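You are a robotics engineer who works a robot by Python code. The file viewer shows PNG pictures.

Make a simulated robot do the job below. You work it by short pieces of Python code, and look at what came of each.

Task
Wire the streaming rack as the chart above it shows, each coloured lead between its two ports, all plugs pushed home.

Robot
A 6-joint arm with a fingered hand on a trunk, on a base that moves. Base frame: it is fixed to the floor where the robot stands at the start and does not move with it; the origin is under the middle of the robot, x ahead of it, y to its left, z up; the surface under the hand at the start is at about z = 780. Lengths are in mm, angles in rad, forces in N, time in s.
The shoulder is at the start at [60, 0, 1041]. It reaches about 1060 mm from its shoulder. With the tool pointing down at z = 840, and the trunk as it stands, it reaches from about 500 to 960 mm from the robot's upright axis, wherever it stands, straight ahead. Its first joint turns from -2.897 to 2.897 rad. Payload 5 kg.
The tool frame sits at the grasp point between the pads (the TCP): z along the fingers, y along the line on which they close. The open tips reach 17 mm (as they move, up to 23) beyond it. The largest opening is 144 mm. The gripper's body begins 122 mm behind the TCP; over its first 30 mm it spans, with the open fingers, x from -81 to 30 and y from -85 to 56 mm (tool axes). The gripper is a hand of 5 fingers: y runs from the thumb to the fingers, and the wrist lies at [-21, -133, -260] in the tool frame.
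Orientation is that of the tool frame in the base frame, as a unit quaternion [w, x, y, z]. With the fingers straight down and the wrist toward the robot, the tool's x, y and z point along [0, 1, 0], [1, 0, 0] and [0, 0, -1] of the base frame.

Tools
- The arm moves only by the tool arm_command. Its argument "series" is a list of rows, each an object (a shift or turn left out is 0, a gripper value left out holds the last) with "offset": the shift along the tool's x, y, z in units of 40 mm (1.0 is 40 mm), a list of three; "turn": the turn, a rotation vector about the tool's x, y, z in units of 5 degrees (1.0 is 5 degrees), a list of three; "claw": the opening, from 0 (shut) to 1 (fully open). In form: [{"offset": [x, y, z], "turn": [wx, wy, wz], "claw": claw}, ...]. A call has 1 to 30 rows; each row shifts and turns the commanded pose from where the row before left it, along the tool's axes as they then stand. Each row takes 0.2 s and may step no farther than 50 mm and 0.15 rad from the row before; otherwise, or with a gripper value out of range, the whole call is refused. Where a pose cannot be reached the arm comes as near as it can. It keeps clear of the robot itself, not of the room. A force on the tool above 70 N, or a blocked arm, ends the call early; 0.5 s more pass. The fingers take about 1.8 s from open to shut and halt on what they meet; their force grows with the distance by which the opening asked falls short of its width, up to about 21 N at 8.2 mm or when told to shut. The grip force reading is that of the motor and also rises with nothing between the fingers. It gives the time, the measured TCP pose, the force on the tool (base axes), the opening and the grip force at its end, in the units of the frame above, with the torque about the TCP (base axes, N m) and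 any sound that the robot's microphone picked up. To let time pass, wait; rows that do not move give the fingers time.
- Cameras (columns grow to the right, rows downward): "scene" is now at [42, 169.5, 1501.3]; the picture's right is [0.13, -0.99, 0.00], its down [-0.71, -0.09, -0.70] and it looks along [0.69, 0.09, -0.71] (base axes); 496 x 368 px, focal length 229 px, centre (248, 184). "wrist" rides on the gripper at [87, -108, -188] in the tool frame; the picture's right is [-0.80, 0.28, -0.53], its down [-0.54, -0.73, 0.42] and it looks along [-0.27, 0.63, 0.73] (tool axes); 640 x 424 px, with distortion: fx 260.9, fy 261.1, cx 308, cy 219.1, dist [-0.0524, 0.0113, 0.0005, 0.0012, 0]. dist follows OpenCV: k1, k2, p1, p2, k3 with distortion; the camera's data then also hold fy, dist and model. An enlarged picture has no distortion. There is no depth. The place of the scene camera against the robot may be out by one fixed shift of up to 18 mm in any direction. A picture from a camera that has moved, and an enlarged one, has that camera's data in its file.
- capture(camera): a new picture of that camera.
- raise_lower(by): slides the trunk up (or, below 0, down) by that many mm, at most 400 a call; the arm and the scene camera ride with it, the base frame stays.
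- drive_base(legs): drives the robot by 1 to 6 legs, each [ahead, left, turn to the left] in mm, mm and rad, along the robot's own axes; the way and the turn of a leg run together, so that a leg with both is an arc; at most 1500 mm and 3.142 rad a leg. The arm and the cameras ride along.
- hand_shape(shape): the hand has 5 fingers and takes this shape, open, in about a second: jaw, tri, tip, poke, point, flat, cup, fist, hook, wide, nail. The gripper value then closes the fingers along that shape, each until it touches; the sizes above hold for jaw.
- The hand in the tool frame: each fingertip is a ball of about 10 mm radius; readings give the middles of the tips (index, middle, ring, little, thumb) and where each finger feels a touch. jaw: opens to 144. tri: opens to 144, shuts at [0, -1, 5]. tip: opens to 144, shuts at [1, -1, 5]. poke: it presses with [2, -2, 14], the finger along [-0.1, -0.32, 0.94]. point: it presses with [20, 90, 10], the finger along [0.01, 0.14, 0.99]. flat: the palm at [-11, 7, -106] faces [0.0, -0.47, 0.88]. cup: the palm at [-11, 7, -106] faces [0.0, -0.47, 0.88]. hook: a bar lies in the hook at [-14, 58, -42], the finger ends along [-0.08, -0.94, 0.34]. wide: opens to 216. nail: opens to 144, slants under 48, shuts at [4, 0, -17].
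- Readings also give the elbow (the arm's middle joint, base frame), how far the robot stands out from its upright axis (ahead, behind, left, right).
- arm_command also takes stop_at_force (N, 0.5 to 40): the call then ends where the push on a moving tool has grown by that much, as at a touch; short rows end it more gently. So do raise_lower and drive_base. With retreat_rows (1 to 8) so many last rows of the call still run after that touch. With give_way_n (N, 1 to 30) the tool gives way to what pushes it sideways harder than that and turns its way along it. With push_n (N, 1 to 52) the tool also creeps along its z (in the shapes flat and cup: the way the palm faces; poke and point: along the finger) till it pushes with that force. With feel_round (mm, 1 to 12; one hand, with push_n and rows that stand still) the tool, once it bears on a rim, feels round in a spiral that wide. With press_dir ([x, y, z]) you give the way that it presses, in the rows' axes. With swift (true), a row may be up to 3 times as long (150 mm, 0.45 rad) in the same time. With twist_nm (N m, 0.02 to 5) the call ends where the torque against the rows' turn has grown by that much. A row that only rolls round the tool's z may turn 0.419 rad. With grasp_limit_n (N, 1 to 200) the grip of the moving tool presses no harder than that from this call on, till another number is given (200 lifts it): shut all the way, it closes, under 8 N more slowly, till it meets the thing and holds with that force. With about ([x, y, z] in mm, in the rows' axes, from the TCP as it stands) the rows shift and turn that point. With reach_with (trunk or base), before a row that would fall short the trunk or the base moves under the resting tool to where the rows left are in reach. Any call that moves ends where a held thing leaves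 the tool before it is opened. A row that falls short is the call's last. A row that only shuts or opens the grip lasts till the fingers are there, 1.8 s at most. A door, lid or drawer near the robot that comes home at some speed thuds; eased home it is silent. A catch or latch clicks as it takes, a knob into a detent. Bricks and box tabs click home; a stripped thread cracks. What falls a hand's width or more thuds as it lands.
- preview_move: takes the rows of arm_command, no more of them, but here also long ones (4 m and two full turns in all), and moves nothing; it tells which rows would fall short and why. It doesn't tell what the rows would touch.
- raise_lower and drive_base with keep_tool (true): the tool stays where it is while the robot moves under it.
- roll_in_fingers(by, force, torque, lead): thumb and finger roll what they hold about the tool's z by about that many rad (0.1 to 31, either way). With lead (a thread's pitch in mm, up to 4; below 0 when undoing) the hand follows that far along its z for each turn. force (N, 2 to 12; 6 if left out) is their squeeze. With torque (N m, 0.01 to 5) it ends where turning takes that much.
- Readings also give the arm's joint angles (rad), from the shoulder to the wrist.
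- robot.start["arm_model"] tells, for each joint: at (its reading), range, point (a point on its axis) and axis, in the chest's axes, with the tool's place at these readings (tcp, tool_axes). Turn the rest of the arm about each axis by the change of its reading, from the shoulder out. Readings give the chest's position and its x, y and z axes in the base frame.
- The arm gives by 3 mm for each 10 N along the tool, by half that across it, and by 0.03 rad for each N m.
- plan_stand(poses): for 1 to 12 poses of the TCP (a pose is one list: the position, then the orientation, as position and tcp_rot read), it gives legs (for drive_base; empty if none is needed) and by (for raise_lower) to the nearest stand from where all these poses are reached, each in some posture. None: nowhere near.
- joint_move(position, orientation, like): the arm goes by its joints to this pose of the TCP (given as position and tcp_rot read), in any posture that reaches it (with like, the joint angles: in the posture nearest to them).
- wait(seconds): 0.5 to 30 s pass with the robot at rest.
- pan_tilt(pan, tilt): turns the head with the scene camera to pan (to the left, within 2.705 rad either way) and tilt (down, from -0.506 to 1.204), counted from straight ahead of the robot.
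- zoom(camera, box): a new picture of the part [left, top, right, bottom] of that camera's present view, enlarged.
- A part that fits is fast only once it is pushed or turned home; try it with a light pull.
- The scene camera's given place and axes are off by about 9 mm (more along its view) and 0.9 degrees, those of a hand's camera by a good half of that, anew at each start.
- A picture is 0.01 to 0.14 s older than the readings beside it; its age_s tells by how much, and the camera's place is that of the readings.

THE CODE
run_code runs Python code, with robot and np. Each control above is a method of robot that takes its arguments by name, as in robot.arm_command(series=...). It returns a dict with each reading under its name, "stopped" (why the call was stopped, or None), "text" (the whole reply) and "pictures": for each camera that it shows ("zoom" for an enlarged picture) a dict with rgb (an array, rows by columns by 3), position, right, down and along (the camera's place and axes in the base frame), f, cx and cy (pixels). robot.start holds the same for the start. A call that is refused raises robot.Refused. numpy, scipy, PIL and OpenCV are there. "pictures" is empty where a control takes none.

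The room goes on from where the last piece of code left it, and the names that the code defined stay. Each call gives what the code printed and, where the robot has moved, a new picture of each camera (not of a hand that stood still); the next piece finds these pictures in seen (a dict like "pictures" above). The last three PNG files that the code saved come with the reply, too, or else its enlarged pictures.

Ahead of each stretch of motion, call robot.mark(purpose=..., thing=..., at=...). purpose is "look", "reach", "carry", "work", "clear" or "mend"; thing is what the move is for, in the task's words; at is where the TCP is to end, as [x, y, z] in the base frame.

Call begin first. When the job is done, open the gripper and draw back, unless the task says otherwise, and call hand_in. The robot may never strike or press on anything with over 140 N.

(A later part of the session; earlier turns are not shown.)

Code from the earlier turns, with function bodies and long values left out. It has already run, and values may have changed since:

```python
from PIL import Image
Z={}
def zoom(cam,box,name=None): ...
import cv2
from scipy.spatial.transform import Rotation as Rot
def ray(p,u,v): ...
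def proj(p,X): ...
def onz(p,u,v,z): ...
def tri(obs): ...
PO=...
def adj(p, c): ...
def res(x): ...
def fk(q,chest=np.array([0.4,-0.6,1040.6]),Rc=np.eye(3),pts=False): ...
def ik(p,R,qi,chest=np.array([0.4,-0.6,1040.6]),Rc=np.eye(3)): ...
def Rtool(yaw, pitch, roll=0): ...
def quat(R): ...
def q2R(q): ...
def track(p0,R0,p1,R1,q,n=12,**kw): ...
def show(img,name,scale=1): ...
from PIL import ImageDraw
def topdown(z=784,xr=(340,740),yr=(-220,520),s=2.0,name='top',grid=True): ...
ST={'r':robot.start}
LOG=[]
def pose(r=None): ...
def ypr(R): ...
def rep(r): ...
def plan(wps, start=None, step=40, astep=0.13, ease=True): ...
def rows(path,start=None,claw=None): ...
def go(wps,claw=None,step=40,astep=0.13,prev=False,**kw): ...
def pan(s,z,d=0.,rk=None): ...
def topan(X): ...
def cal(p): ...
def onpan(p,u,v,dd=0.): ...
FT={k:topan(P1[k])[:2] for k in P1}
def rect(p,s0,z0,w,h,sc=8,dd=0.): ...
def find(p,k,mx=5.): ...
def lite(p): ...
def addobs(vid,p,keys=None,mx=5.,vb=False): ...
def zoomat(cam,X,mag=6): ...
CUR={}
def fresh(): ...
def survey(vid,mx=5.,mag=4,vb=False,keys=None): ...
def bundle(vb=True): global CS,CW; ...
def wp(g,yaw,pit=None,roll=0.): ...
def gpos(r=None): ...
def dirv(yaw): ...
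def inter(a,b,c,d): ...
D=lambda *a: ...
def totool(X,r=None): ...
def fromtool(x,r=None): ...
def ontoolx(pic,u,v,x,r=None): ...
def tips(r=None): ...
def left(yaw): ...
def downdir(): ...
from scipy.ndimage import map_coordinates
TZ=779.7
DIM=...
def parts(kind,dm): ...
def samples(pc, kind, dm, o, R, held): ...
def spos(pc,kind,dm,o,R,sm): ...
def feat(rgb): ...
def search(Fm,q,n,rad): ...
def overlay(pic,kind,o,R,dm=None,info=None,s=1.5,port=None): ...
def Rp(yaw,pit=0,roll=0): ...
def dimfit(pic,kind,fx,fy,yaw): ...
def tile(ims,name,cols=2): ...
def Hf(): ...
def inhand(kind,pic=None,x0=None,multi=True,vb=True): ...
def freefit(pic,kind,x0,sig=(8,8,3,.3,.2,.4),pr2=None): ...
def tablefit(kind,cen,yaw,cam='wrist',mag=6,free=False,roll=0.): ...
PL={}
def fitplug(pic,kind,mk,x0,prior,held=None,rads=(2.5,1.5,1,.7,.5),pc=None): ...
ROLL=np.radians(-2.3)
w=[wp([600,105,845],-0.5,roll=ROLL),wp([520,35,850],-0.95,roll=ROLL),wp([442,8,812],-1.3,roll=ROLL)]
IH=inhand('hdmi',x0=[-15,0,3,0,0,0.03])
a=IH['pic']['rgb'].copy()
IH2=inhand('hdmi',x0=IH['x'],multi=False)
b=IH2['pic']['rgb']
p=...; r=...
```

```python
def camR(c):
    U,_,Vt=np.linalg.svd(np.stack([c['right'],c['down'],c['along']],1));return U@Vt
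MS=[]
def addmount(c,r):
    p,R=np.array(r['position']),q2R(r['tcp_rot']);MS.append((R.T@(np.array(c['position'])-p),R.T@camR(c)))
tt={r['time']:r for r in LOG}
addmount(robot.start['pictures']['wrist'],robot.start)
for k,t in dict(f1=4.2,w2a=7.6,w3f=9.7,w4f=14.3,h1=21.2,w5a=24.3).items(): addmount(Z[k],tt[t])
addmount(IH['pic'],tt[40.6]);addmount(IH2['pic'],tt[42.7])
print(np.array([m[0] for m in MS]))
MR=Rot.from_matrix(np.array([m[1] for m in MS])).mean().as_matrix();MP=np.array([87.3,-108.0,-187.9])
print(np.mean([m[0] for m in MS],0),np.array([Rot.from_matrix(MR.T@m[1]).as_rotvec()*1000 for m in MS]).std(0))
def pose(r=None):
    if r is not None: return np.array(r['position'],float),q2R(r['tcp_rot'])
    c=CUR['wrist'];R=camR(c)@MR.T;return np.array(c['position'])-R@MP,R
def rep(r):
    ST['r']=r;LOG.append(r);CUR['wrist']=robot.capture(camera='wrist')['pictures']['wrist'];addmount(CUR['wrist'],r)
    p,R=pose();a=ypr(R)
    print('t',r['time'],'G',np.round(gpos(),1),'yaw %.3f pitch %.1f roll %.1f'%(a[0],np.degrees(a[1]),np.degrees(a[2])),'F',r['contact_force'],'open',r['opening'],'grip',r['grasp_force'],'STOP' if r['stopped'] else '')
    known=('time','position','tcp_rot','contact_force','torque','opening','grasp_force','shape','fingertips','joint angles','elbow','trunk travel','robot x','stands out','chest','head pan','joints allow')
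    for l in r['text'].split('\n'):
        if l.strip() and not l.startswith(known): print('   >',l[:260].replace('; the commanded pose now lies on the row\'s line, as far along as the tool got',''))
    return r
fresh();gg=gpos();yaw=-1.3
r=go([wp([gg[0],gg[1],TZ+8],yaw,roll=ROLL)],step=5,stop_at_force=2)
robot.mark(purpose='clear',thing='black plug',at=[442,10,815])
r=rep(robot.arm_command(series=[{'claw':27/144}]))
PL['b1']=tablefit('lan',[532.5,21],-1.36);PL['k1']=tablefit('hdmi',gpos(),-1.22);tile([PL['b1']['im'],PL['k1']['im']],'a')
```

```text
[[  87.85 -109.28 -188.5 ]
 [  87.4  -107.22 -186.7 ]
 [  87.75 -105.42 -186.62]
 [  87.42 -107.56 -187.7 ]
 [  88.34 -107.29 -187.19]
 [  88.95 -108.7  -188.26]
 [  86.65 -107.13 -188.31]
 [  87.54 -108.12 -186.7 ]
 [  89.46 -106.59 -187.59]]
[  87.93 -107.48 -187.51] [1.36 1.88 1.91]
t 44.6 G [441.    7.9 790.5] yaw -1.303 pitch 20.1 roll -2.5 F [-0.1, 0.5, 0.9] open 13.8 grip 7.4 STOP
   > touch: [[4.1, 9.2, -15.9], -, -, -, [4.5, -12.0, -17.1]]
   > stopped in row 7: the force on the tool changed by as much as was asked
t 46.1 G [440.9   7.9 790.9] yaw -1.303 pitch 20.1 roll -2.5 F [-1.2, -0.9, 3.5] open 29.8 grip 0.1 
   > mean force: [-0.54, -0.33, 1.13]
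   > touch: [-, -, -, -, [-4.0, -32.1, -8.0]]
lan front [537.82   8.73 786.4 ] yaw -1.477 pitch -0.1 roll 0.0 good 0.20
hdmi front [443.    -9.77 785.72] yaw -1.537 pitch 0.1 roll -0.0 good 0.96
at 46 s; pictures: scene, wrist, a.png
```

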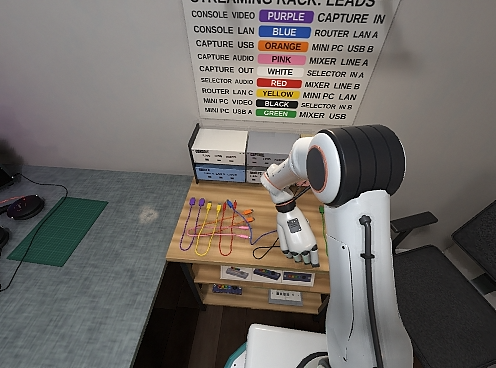

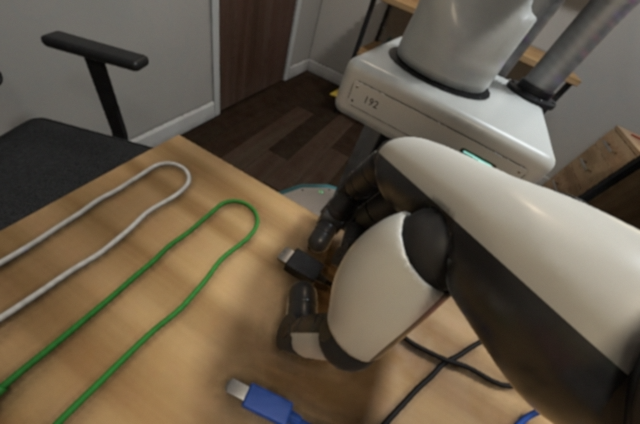

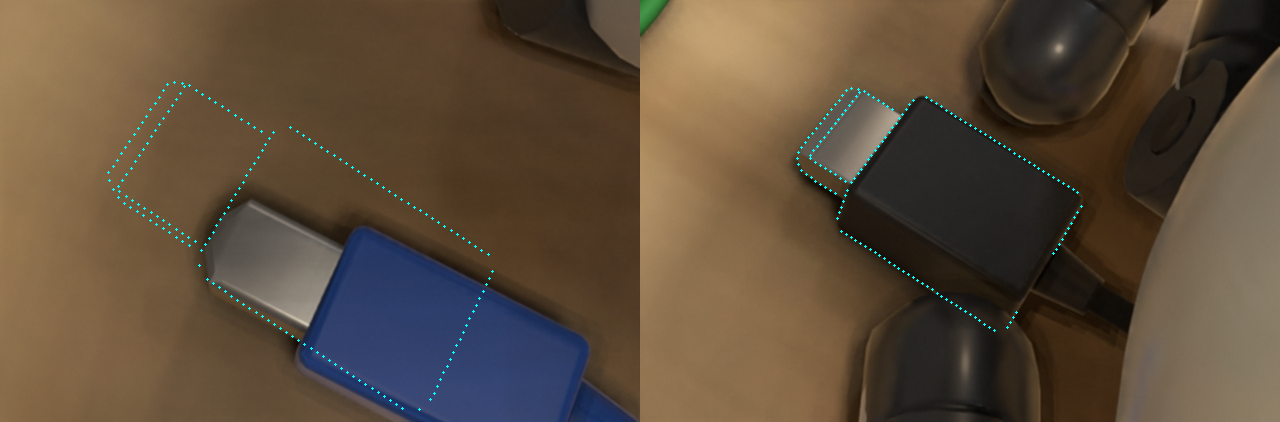

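```python
HUE=dict(blue=(105,120,110,40),red=(172,184,130,60),green=(50,75,110,30),yellow=(21,30,170,110),orange=(7,15,185,120),pink=(160,175,60,130),purple=(128,142,110,40))
def cmask(rgb,c):
    h=cv2.cvtColor(np.ascontiguousarray(rgb),cv2.COLOR_RGB2HSV).astype(int);H=h[...,0]
    if c=='black': return h[...,2]<60
    if c=='white': return (h[...,1]<45)&(h[...,2]>140)
    a,b,s,v=HUE[c];return (((H>=a)&(H<=b))|((H+180>=a)&(H+180<=b)))&(h[...,1]>s)&(h[...,2]>v)
def ridge(rgb,c):
    return cv2.distanceTransform(cmask(rgb,c).astype(np.uint8),cv2.DIST_L2,5)
def along_ray(pa,uv,pb,c,zr=(780,900)):
    dt=ridge(pb['rgb'],c);out=[]
    for u,v in uv:
        zs=np.arange(zr[0],zr[1],.25);X=np.array([onz(cal(pa),u,v,z) for z in zs[[0,-1]]]);X=X[0]+np.outer((zs-zs[0])/(zs[-1]-zs[0]),X[1]-X[0])
        q=proj(cal(pb),X);s=map_coordinates(dt,[q[:,1],q[:,0]],order=1)
        out.append((X[s.argmax()],s.max()))
    return out
fresh()
ps=zoomat('scene',np.array([530,240,800.]),6);show(ps['rgb'],'a',2)
pw=Z['w5a'];dt=ridge(pw['rgb'],'blue');uv=[]
for u in list(range(275,350,12))+list(range(445,478,10)):
    col=dt[:,u].copy();v=col.argmax();uv.append((u,v))
for q,(X,s) in zip(uv,along_ray(pw,uv,ps,'blue')): print(q,X,round(s,1))
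```

```text
(275, np.int64(232)) [586.54 309.12 807.5 ] 9.9
(287, np.int64(227)) [582.6  308.28 812.5 ] 10.1
(299, np.int64(220)) [578.89 306.91 818.  ] 9.1
(311, np.int64(210)) [575.47 304.66 824.  ] 6.8
(323, np.int64(200)) [572.09 302.38 829.75] 4.5
(335, np.int64(188)) [564.34 282.65 795.5 ] 2.8
(347, np.int64(174)) [560.2  276.17 796.75] 2.8
(445, np.int64(97)) [519.22 231.43 798.25] 0.2
(455, np.int64(91)) [509.71 216.53 780.  ] 0.0
(465, np.int64(86)) [504.64 212.64 780.  ] 0.0
(475, np.int64(78)) [499.54 206.95 780.  ] 0.0
at 46 s; pictures: a.png
```

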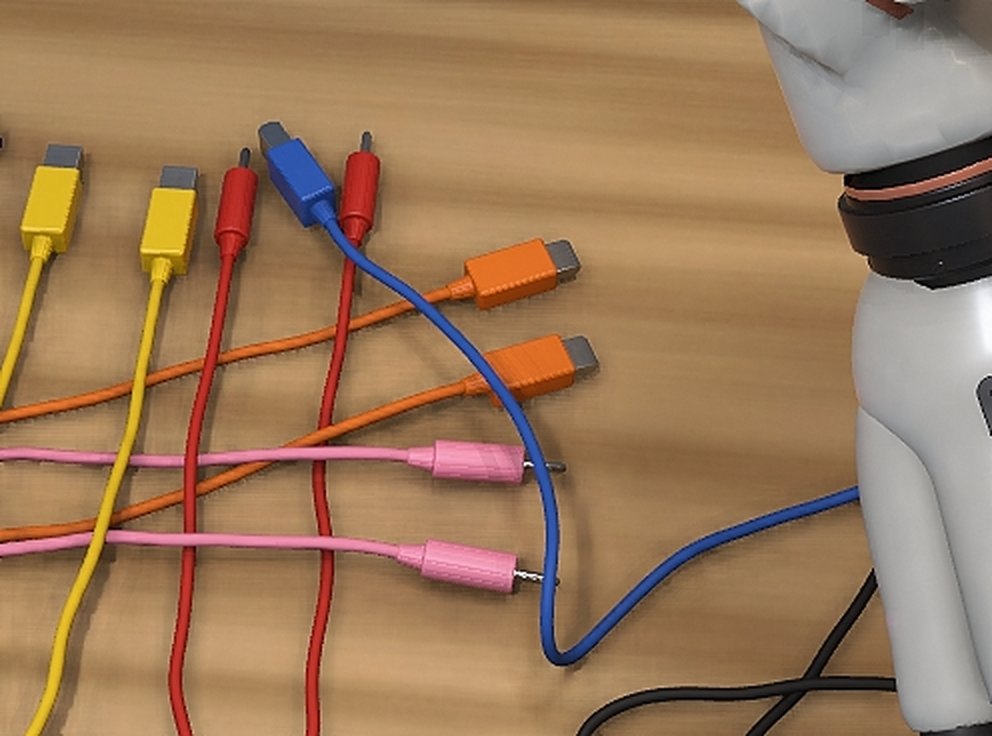

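```python
Z['sblue']=ps
robot.mark(purpose='mend',thing='blue lead, fallen end',at=[556,272,800])
gg=gpos()
r=go([wp(gg+[0,3,35],-1.28,roll=ROLL),wp([480,130,885],-0.4,roll=ROLL),wp([535,255,875],0.5,roll=ROLL)],step=40,astep=0.14)
p=zoomat('wrist',np.array([545,260,805.]),2.5);Z['w7a']=p;show(p['rgb'],'a',1.8)
print(survey('w7'))
```

```text
t 49.6 G [533.4 254.9 878.3] yaw 0.505 pitch 19.9 roll -2.1 F [-0.4, 0.2, -0.1] open 29.4 grip 0.0 
['con_vid', 'rt_b', 'rt_c', 'sL7', 'sM6', 'cap_in', 'cap_usb', 'sL3', 'sM2', 'cap_aud', 'cap_out', 'sM3', 'sM5', 'sR2', 'sR4', 'pc_lan', 'pc_a', 'pc_b', 'sL5', 'sM4', 'pc_vid', 'mx_usb', 'mx_a', 'sM7', 'sR6', 'sel_a', 'sel_b', 'sM1', 'sR0', 'sL1', 'sM0']
at 50 s; pictures: scene, wrist, a.png
```

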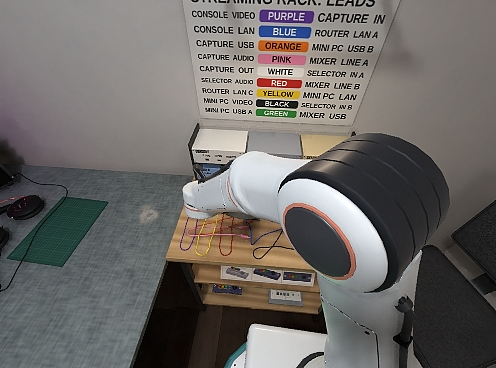

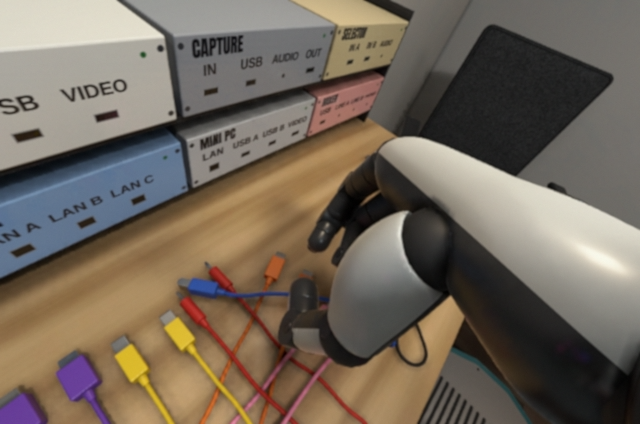

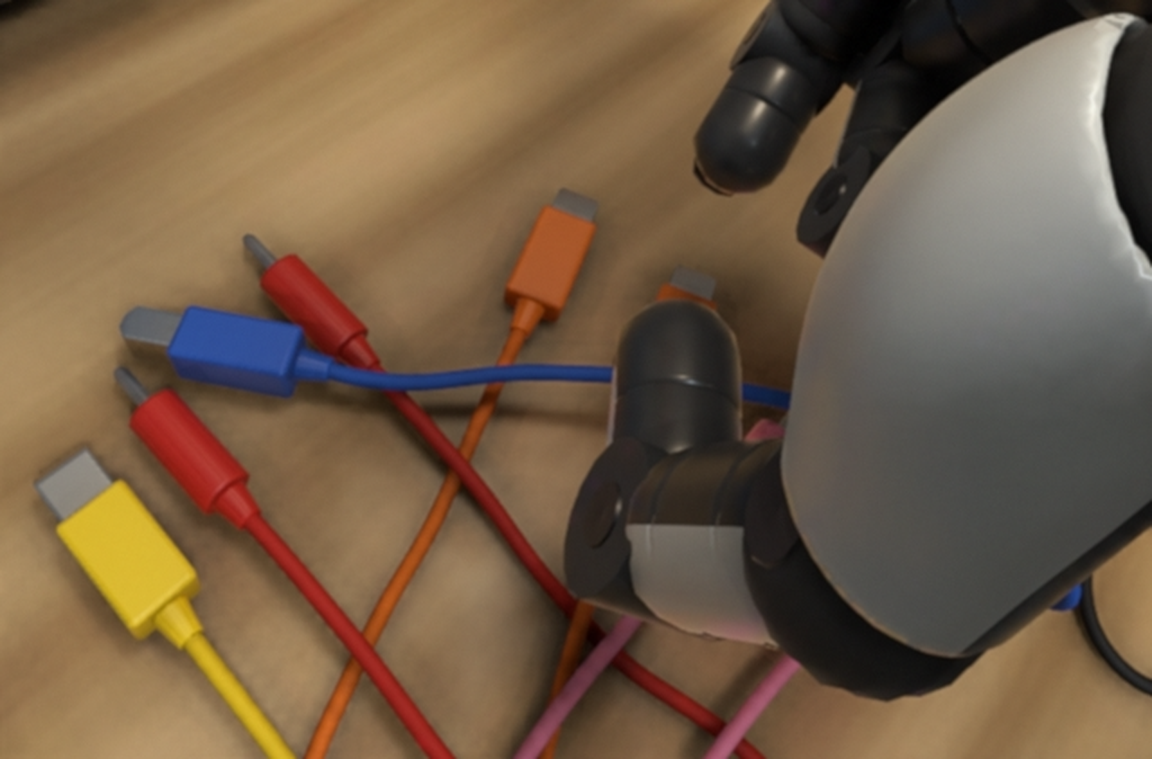

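```python
bundle()
pw=Z['w7a'];dt=ridge(pw['rgb'],'blue');uv=[]
for u in list(range(190,338,14))+[418,432]:
    col=dt[:,u].copy();v=int(col.argmax());uv.append((u,v))
for q,(X,s),(X2,s2) in zip(uv,along_ray(pw,uv,Z['sblue'],'blue',(780,840)),along_ray(pw,uv,Z['w5a'],'blue',(780,840))): print(q,X,round(s,1),X2,round(s2,1))
print({k:np.round(pan(*FT[k]),1).tolist() for k in PO})
```

```text
cost 65.1 594 CS [ -0.0084   0.0064  -0.0067  -7.5193  -4.1798 -14.8662] 
CW [-0.0045 -0.0034  0.0078  5.1613  1.2414  0.9   ] sd [0.0008 0.001  0.0013 0.635  0.6295 1.2171] 
 {'x0': np.float64(715.9061161570404), 'yaw': np.float64(0.04835138205463254)} 0.42934404703819107 rows 930.5861759504118 835.5220907619283
w0 [-0.0003  0.      0.0004 -0.074   0.1137  0.1558]
w1 [ 0.001  -0.0001  0.0003  0.5683 -0.3391 -0.4033]
w2 [-0.0001 -0.0001  0.     -0.0508  0.0221 -0.0494]
w5 [-0.0008  0.0004  0.0005  0.3581 -1.1344  0.1731]
w6 [-0.0001  0.0007  0.0002 -0.1428  0.5839 -0.5616]
w7 [ 0.0002 -0.0011 -0.0015 -0.6036  0.4201  0.7731]
[]
(190, 207) [576.43 306.2  815.  ] 9.4 [580.92 303.23 801.75] 4.2
(204, 210) [569.57 304.63 822.75] 8.7 [577.27 298.92 798.75] 4.0
(218, 211) [563.2  303.13 831.75] 9.1 [573.29 294.77 798.75] 4.2
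(232, 212) [557.37 301.62 839.75] 9.5 [569.65 290.24 797.5 ] 4.1
(246, 211) [554.54 297.6  839.75] 6.1 [566.5  285.24 796.75] 3.9
(260, 209) [563.91 279.58 795.  ] 2.8 [563.58 279.96 796.25] 3.6
(274, 208) [560.25 274.87 795.75] 2.8 [560.25 274.87 795.75] 3.1
(288, 207) [555.96 270.98 799.  ] 2.7 [560.53 264.45 780.  ] 0.0
(302, 206) [553.98 263.52 792.25] 2.8 [556.77 259.08 780.  ] 0.0
(316, 207) [549.31 259.51 793.75] 2.8 [552.22 254.29 780.  ] 0.0
(330, 207) [544.8  255.59 796.25] 2.8 [547.99 249.12 780.  ] 0.0
(418, 218) [513.9  234.71 810.5 ] 2.7 [515.25 226.8  794.75] 3.5
(432, 221) [508.84 231.44 811.75] 3.4 [510.06 221.86 793.25] 4.0
{'con_lan': [702.8, 420.4, 930.6], 'con_usb': [705.1, 372.3, 930.5], 'con_vid': [707.5, 324.5, 930.6], 'rt_a': [702.8, 420.4, 835.5], 'rt_b': [705.1, 372.5, 835.5], 'rt_c': [707.5, 324.5, 835.5], 'cap_in': [711.9, 233.6, 930.6], 'cap_usb': [714.2, 185.6, 930.6], 'cap_aud': [716.5, 137.7, 930.6], 'cap_out': [718.8, 89.8, 930.6], 'pc_lan': [711.9, 233.6, 835.5], 'pc_a': [714.2, 185.6, 835.5], 'pc_b': [716.5, 137.7, 835.5], 'pc_vid': [718.8, 89.8, 835.5], 'sel_a': [723.2, -1.0, 930.6], 'sel_b': [725.5, -48.9, 930.6], 'sel_aud': [727.8, -96.8, 930.6], 'mx_usb': [722.1, 22.9, 835.5], 'mx_a': [724.4, -25.0, 835.5], 'mx_b': [726.7, -72.9, 835.5], 'mx_ph': [729.0, -120.9, 835.5]}
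at 50 s; pictures: none, as the robot has not moved
```

```python
yaw=0.86;c=np.array([553,265,0.])
r=go([wp(c+[-3,-2,830],0.78,roll=ROLL),wp(c+[0,0,810],yaw,roll=ROLL)],step=25,claw=15)
r=go([wp(c+[0,0,797],yaw,roll=ROLL)],step=5,stop_at_force=1.5);print(r['fingertips'])
p=zoomat('wrist',gpos()+dirv(yaw)*15,3);show(p['rgb'],'a',1.8)
```

```text
t 50.9 G [554.  264.9 806.7] yaw 0.859 pitch 19.9 roll -2.6 F [0.4, 0.2, -0.1] open 15.9 grip 0.0 
t 52.2 G [552.4 264.5 799.5] yaw 0.859 pitch 20.4 roll -2.4 F [0.0, 0.1, 0.5] open 16.2 grip 0.1 STOP
   > touch: [[-4.1, 18.5, -7.5], -, -, -, -]
   > stopped in row 3: the force on the tool changed by as much as was asked
[[3.9, 18.9, -16.0], [-12.2, -4.3, -67.1], [-34.9, -10.0, -78.1], [-51.8, -12.1, -87.7], [2.7, -19.2, -17.7]]
at 52 s; pictures: scene, wrist, a.png
```

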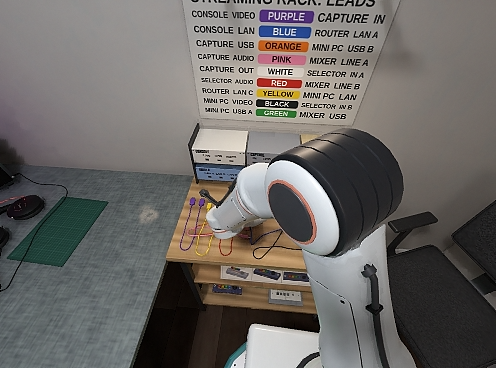

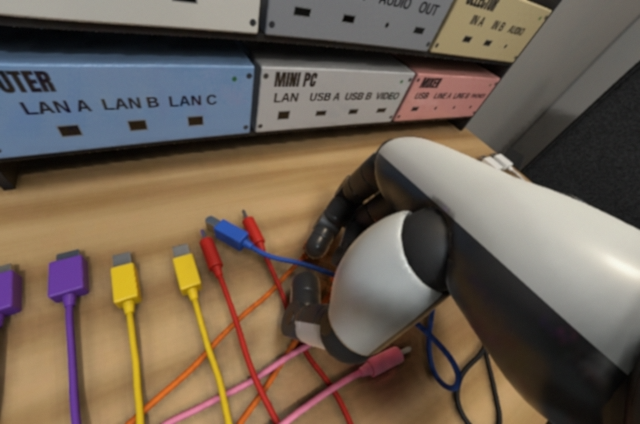

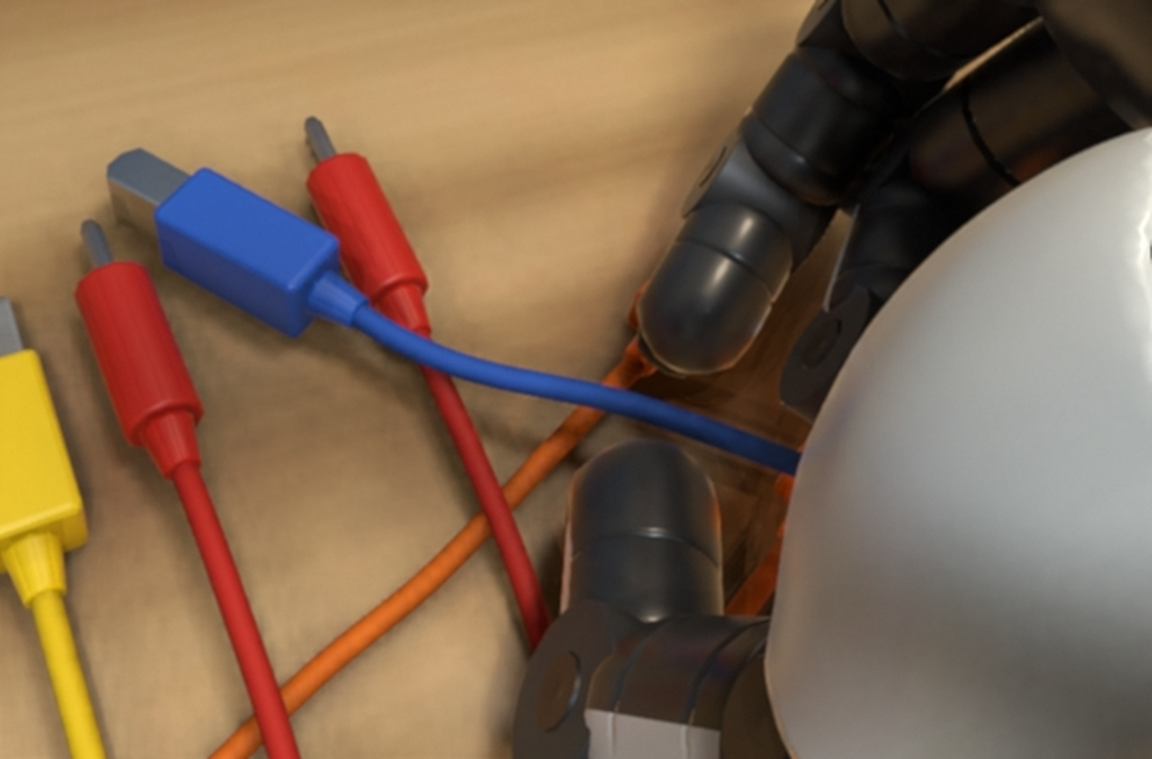

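```python
print(survey('w8'))
gg=gpos()
r=rep(robot.arm_command(series=[{'claw':0.0}],grasp_limit_n=8));print(r['fingertips'])
r=go([wp(gg+[-2,-2,25],yaw,roll=ROLL),wp([535,235,865],0.55,roll=ROLL)],step=20)
p=zoomat('wrist',gpos()+dirv(0.55)*35-[0,0,20],2.5);show(p['rgb'],'a',1.8)
```

```text
['rt_a', 'rt_b', 'rt_c', 'sL7', 'cap_usb', 'sL3', 'sL5', 'sM2', 'sM4', 'cap_aud', 'cap_out', 'sM3', 'sM5', 'sR2', 'sR4', 'pc_lan', 'pc_a', 'sM6', 'pc_b', 'pc_vid', 'mx_usb', 'sM7', 'sR6', 'sel_a', 'sel_b', 'sel_aud', 'sR3', 'sR5', 'mx_a', 'mx_b', 'mx_ph', 'sR7', 'sR1']
t 53.6 G [552.4 264.4 799.4] yaw 0.859 pitch 20.4 roll -2.3 F [0.5, 1.0, 0.3] open 0.0 grip 7.8 
   > mean force: [-0.18, -0.03, 0.54]
[[5.9, 8.4, -15.6], [-11.9, -5.5, -68.4], [-35.1, -11.3, -79.4], [-51.5, -11.3, -89.1], [3.2, -12.1, -17.3]]
t 55.8 G [533.9 235.7 865.9] yaw 0.550 pitch 19.8 roll -2.2 F [-1.0, 1.0, -0.2] open 0.0 grip 8.1
at 57 s; pictures: scene, wrist, a.png
```

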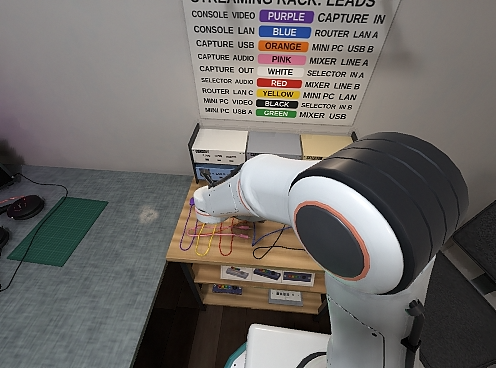

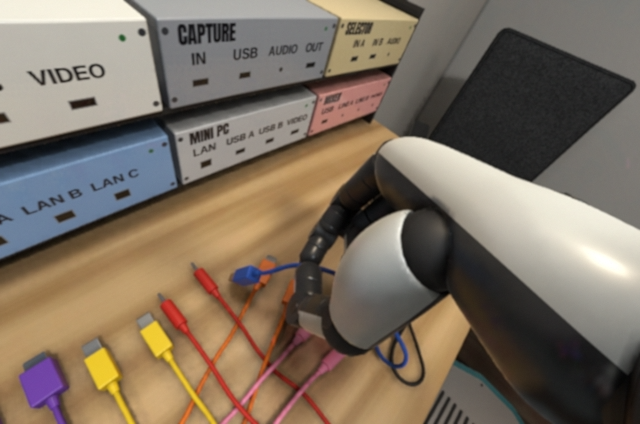

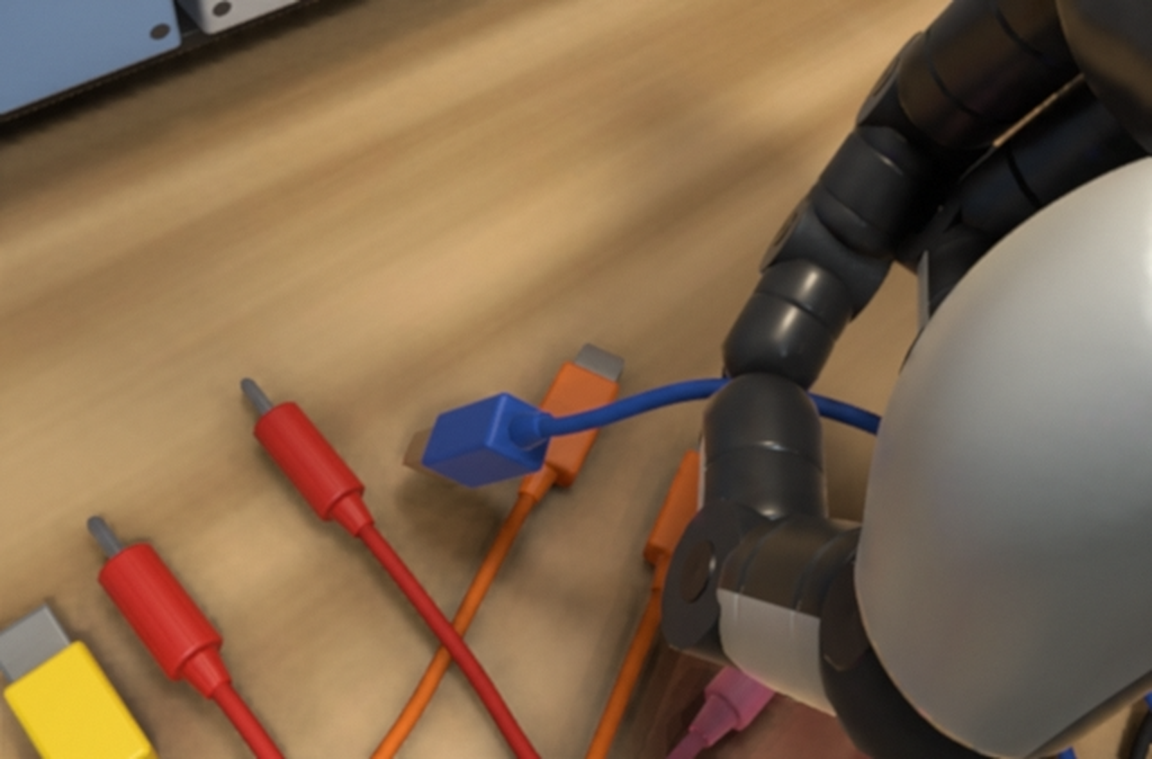

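```python
w=[wp([505,180,882],-0.2,roll=ROLL),wp([480,115,878],-0.9,roll=ROLL),wp([474,72,862],-1.35,roll=ROLL)]
r=go(w,step=25,astep=0.12)
p=zoomat('wrist',gpos()+dirv(-1.35)*25-[-15,0,50],2.2);show(p['rgb'],'a',1.8)
p=zoom('scene',[220,195,330,275]);show(p['rgb'],'b',2)
```

```text
t 60.9 G [475.9  72.1 860.8] yaw -1.344 pitch 19.9 roll -2.4 F [-0.2, -0.3, -0.2] open 0.0 grip 7.7
at 62 s; pictures: scene, wrist, a.png, b.png
```

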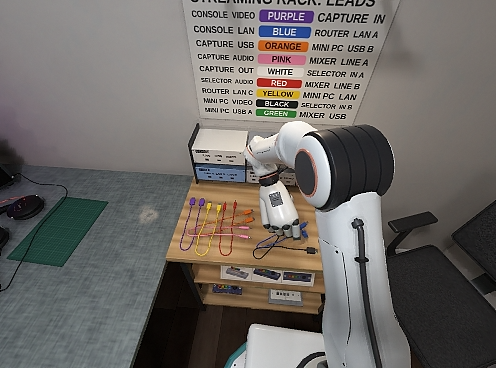

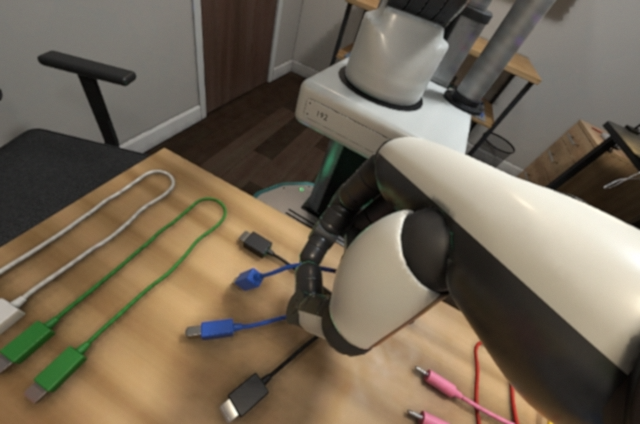

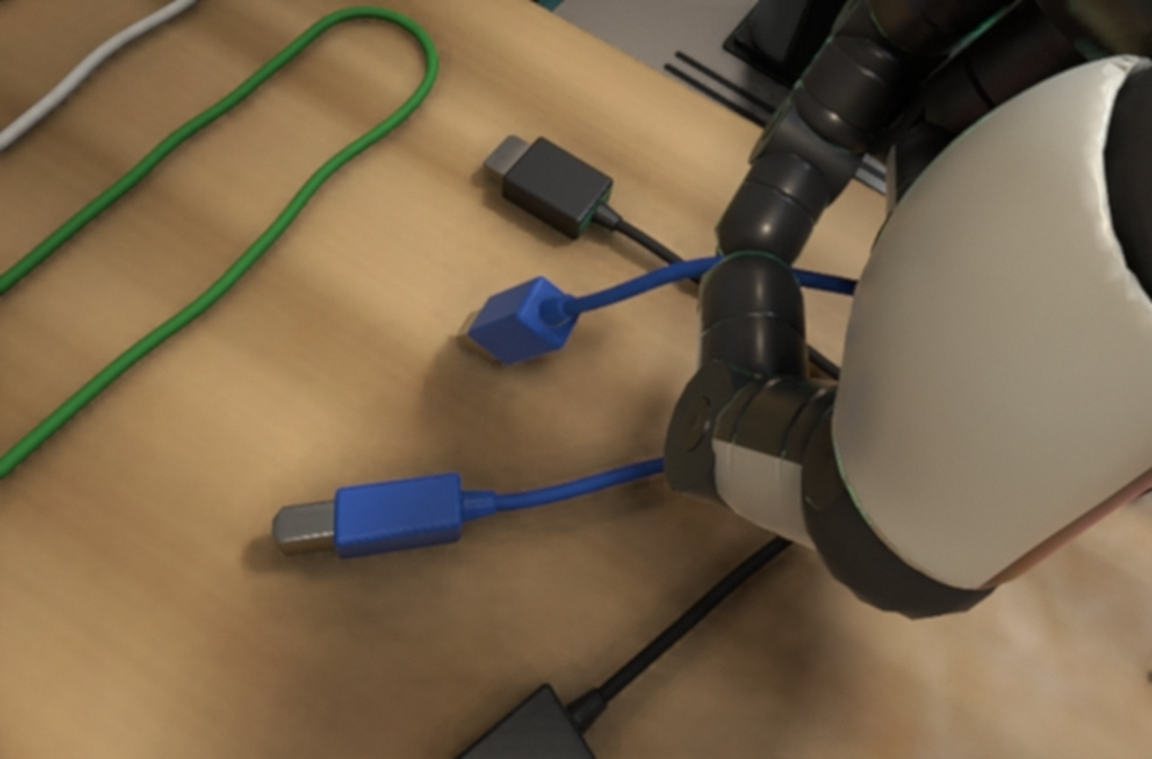

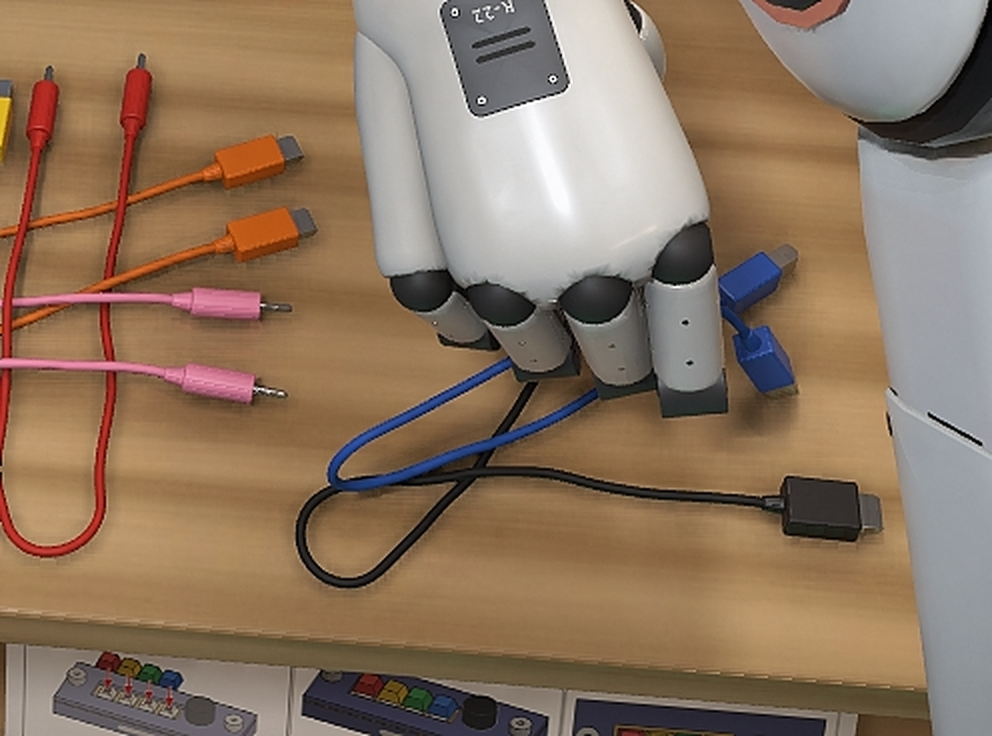

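```python
r=go([wp([472,76,835],-1.37,roll=ROLL),wp([468,88,803],-1.38,roll=ROLL)],step=14)
r=go([wp([468,89,795],-1.38,roll=ROLL)],step=4,stop_at_force=2)
robot.mark(purpose='clear',thing='blue lead',at=[480,70,830])
r=rep(robot.arm_command(series=[{'claw':26/144}]))
p=zoomat('wrist',np.array([510,25,786.]),2.2);show(p['rgb'],'a',1.8)
p=zoom('scene',[220,195,330,275]);show(p['rgb'],'b',2)
```

```text
t 63.1 G [467.2  86.9 805.4] yaw -1.380 pitch 20.0 roll -2.3 F [0.1, 0.6, -1.1] open 0.0 grip 7.8 
t 64.8 G [468.3  89.  794.6] yaw -1.380 pitch 19.9 roll -2.2 F [-0.4, -0.5, 0.2] open 0.0 grip 7.8 STOP
   > stopped in row 4: the force on the tool changed by as much as was asked
t 66.3 G [468.4  89.1 794.9] yaw -1.380 pitch 19.9 roll -2.1 F [0.5, 1.1, 1.6] open 28.4 grip 0.0 
   > mean force: [-0.38, 0.13, 1.09]
at 66 s; pictures: scene, wrist, a.png, b.png
```

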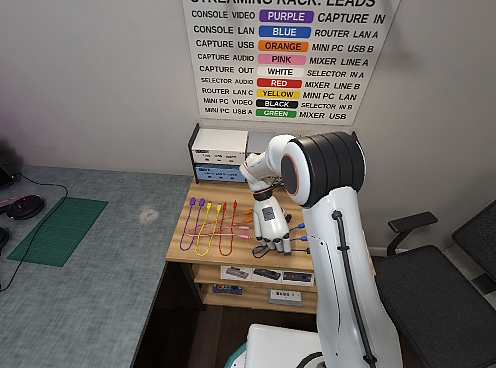

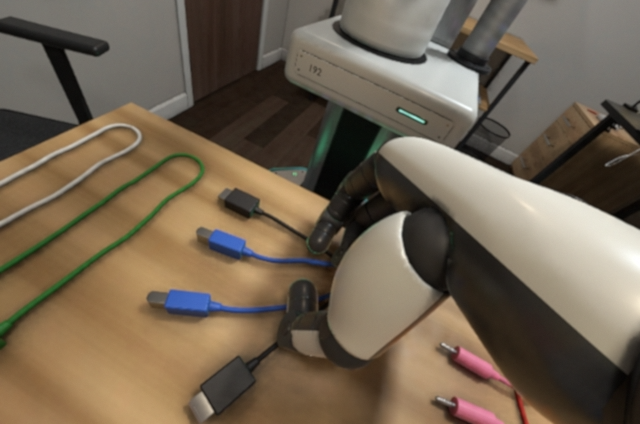

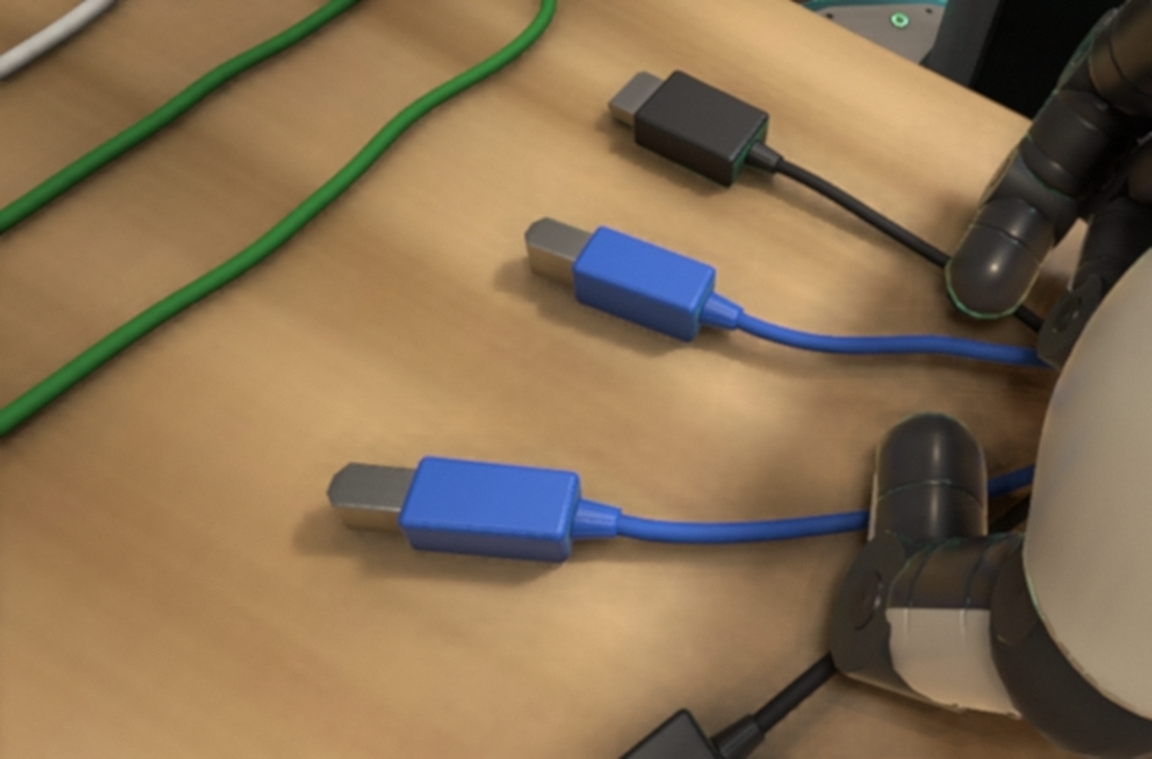

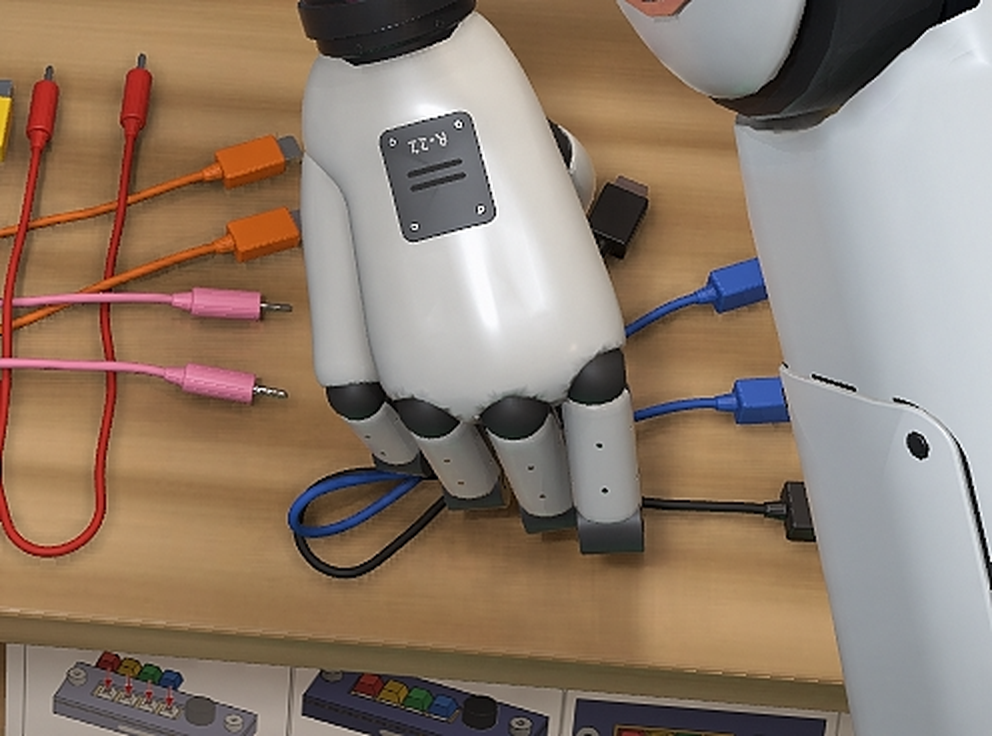

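```python
bundle(False)
def sidefit(kind,cen,yaw,roll=np.pi/2):
    dm=DIM[kind];c=np.array([cen[0],cen[1],TZ+dm['W']/2]);pic=zoomat('wrist',c+dirv(yaw)*4,6);best=None
    mk=lambda x:(x[:3],Rp(*x[3:]),dm)
    for dx,dy in((0,0),(3,0),(-3,0),(0,3),(0,-3)):
        x0=np.r_[c+dirv(yaw)*(14+dx)+left(yaw)*dy,yaw,0,roll];sig=np.array([10,10,.5,.3,.05,.05])
        x,inf=fitplug(pic,kind,mk,x0,lambda x:(x-x0)/sig,rads=(3,2,1.5,1,.7,.5))
        if best is None or inf['good']>best[1]['good']+.01: best=(x,inf)
    x,inf=best;print(kind,'front',x[:3],'yaw %.3f pitch %.1f roll %.1f good %.2f'%(x[3],*np.degrees(x[4:]),inf['good']))
    return dict(front=x[:3],yaw=x[3],x=x,kind=kind,im=overlay(pic,kind,*mk(x),inf,s=1))
def blobs(c,cam='wrist',z=790,rmin=4.):
    # plug bodies of colour c seen in the present picture: centre, heading axis
    pic=CUR[cam];pc=cal(pic);s=1.5
    jj,ii=np.meshgrid(np.arange(int(760*s)),np.arange(int(400*s)));X=np.stack([740-ii/s,540-jj/s,np.full(ii.shape,z,float)],-1)
    d=X.reshape(-1,3)-pc['position'];ok=(d@pc['along'])/np.linalg.norm(d,axis=1)>0.5
    m=proj(pc,X.reshape(-1,3));m[~ok]=-10;m=m.reshape(*ii.shape,2).astype(np.float32)
    im=cv2.remap(pic['rgb'],m[...,0],m[...,1],cv2.INTER_LINEAR);mk=cmask(im,c).astype(np.uint8)
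    k=int(rmin*s*2)|1;mk=cv2.morphologyEx(mk,cv2.MORPH_OPEN,cv2.getStructuringElement(cv2.MORPH_ELLIPSE,(k,k)))
    n,lab,st,ce=cv2.connectedComponentsWithStats(mk);out=[]
    for i in range(1,n):
        P=X[lab==i][:,:2];a=len(P)/s/s
        if 180<a<1400:
            w,V=np.linalg.eigh(np.cov(P.T));out.append((np.round(P.mean(0),1),round(float(np.arctan(V[1,1]/V[0,1])),2),int(a)))
    return out
B=blobs('blue',z=787);print(B)
for b in B:
    k='b1' if b[0][0]>520 else 'b2';PL[k]=sidefit('lan',b[0],b[1] if b[1]<0 else b[1]-np.pi)
tile([PL['b1']['im'],PL['b2']['im']],'a')
robot.mark(purpose='mend',thing='blue lead, its upright bend',at=[500,175,800])
gg=gpos()
r=go([wp(gg+[0,2,35],-1.36,roll=ROLL),wp([510,150,870],-0.9,roll=ROLL)],step=30)
p=zoom('scene',[220,195,330,275]);Z['s9']=p;show(p['rgb'],'b',2)
```

```text
cost 78.3 666 CS [ -0.0075   0.0064  -0.0066  -7.4848  -3.2792 -14.4131] 
CW [-0.0046 -0.0031  0.008   4.8499  1.381   1.1672] sd [0.0007 0.0009 0.0012 0.5273 0.6038 1.006 ] 
 {'x0': np.float64(716.0810276945082), 'yaw': np.float64(0.04804943537176447)} 0.3791422845158391 rows 930.2628279724029 835.2916280154146
[(array([541. ,  27.9]), -1.15, 399), (array([486.9,  19.7]), -1.45, 491)]
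lan front [548.3   16.39 786.95] yaw -1.106 pitch 2.0 roll 87.0 good 0.80
lan front [490.61   6.63 786.86] yaw -1.361 pitch 1.3 roll 85.2 good 0.81
t 68.0 G [508.5 149.  869. ] yaw -0.901 pitch 20.1 roll -2.7 F [-0.3, 0.2, 0.2] open 27.4 grip 0.0
at 68 s; pictures: scene, wrist, a.png, b.png
```

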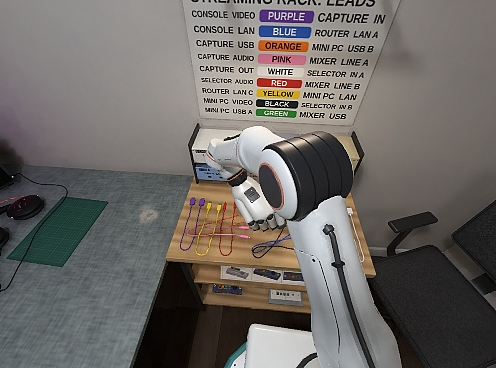

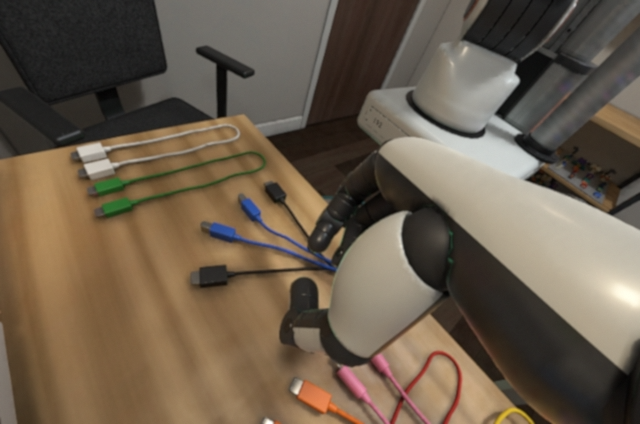

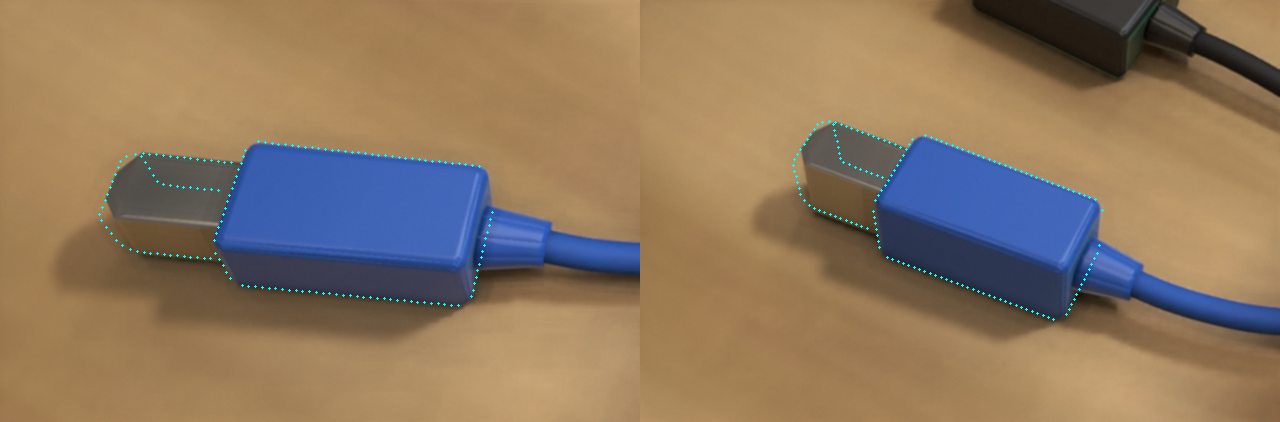

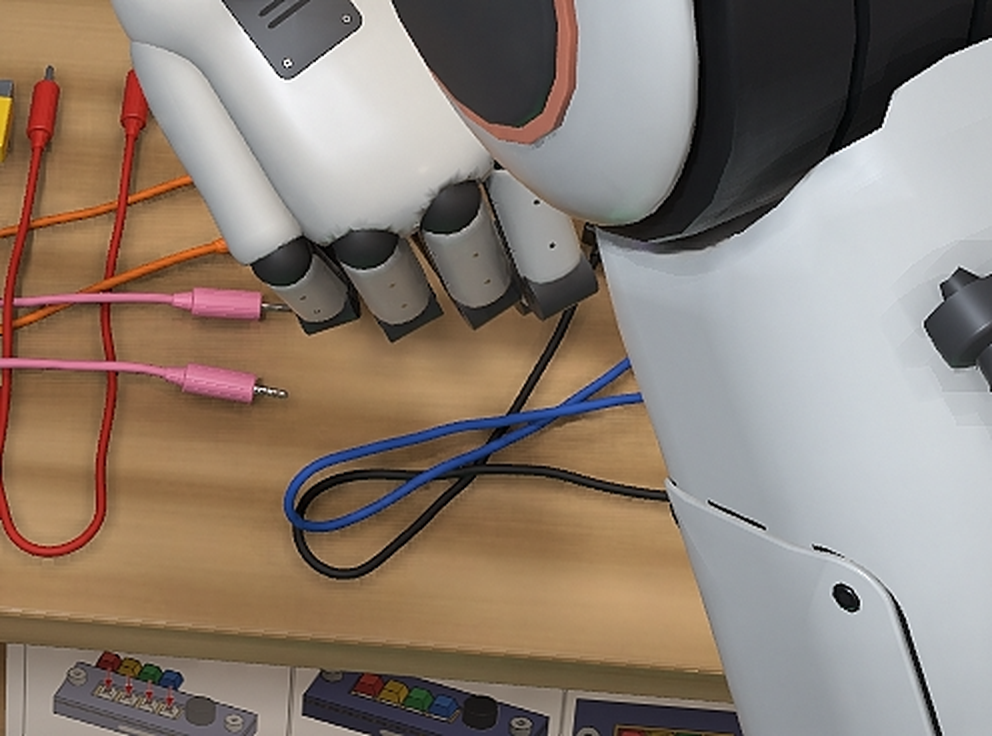

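```python
ps=cal(Z['s9'])
lo=[onz(ps,u/2,v/2,786) for u,v in((335,525),(400,495),(470,455),(540,422))];print(np.array(lo))
a,b=lo[0],lo[3];n=np.cross(b-a,[0,0,1]);n/=np.linalg.norm(n)
for u,v in((290,505),(310,470),(345,452),(400,438),(470,425),(540,415),(620,400)):
    o,d=ray(ps,u/2,v/2);print((u,v),o+d*((a-o)@n)/(d@n))
for yw in(-1.1,-1.25):
    go([wp([430,165,860],yw,roll=ROLL),wp([425,165,815],yw,roll=ROLL),wp([392,160,795],yw,roll=ROLL)],prev=True)
```

```text
[[412.07 186.99 786.  ]
 [427.79 163.46 786.  ]
 [448.43 137.71 786.  ]
 [466.6  111.06 786.  ]]
(290, 505) [400.13 203.62 819.88]
(310, 470) [404.63 197.35 838.93]
(345, 452) [413.1  185.56 839.57]
(400, 438) [427.06 166.11 829.7 ]
(470, 425) [445.91 139.87 812.65]
(540, 415) [466.14 111.71 792.  ]
(620, 400) [490.67  77.54 769.84]
6 every row is in reach
fingertips at the last pose, as now bent (base frame): [[373.0, 151.0, 795.0], [387.0, 193.0, 837.0], [380.0, 218.0, 840.0], [372.0, 236.0, 842.0], [417.0, 173.0, 794.0]]
6 would fall short: row 6 (row 6: joint 6 at its end (1 is at the shoulder); short by 20.0 mm and 0.017 rad; another posture of the arm reaches the last pose; with reach_with the robot looks for a place from which the rows are in reach)
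fingertips at the last pose, as now bent (base frame): [[372.0, 155.0, 795.0], [391.0, 194.0, 836.0], [388.0, 220.0, 840.0], [383.0, 238.0, 842.0], [418.0, 170.0, 794.0]]
at 68 s; pictures: scene, wrist
```

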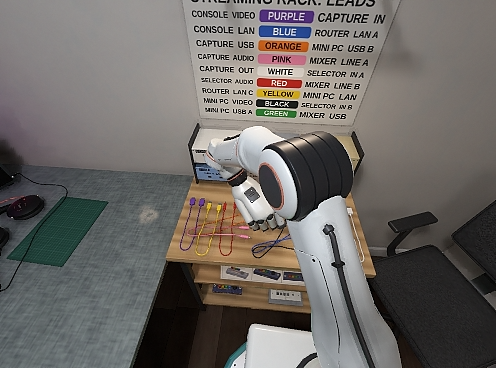

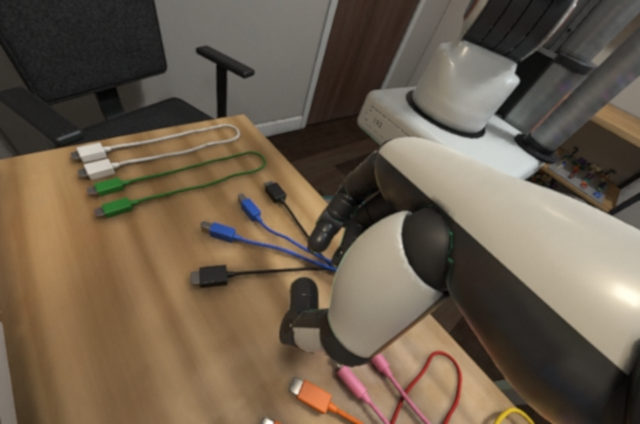

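```python
r=go([wp([425,205,868],-1.05,roll=ROLL)],step=30,claw=20)
p=zoomat('wrist',np.array([432,160,810.]),2.5);Z['w10']=p
im=Image.fromarray(p['rgb']).resize((1280,844),Image.LANCZOS);d=ImageDraw.Draw(im)
for u,v in((345,452),(400,438),(470,425),(335,525),(400,495),(470,455)):
    X=np.array([onz(ps,u/2,v/2,z) for z in range(780,851,10)]);q=(proj(cal(p),X)+.5)*2
    col=(255,255,0) if v<454 else (0,255,255);d.line(q.ravel().tolist(),fill=col)
    for qq,z in zip(q,range(780,851,10)): d.text(tuple(qq),str(z-780),fill=col)
im.save('a.png')
```

```text
t 69.4 G [427.2 204.3 866.3] yaw -1.051 pitch 20.3 roll -2.0 F [-0.4, 0.5, -1.7] open 19.1 grip 0.0
at 69 s; pictures: scene, wrist, a.png
```

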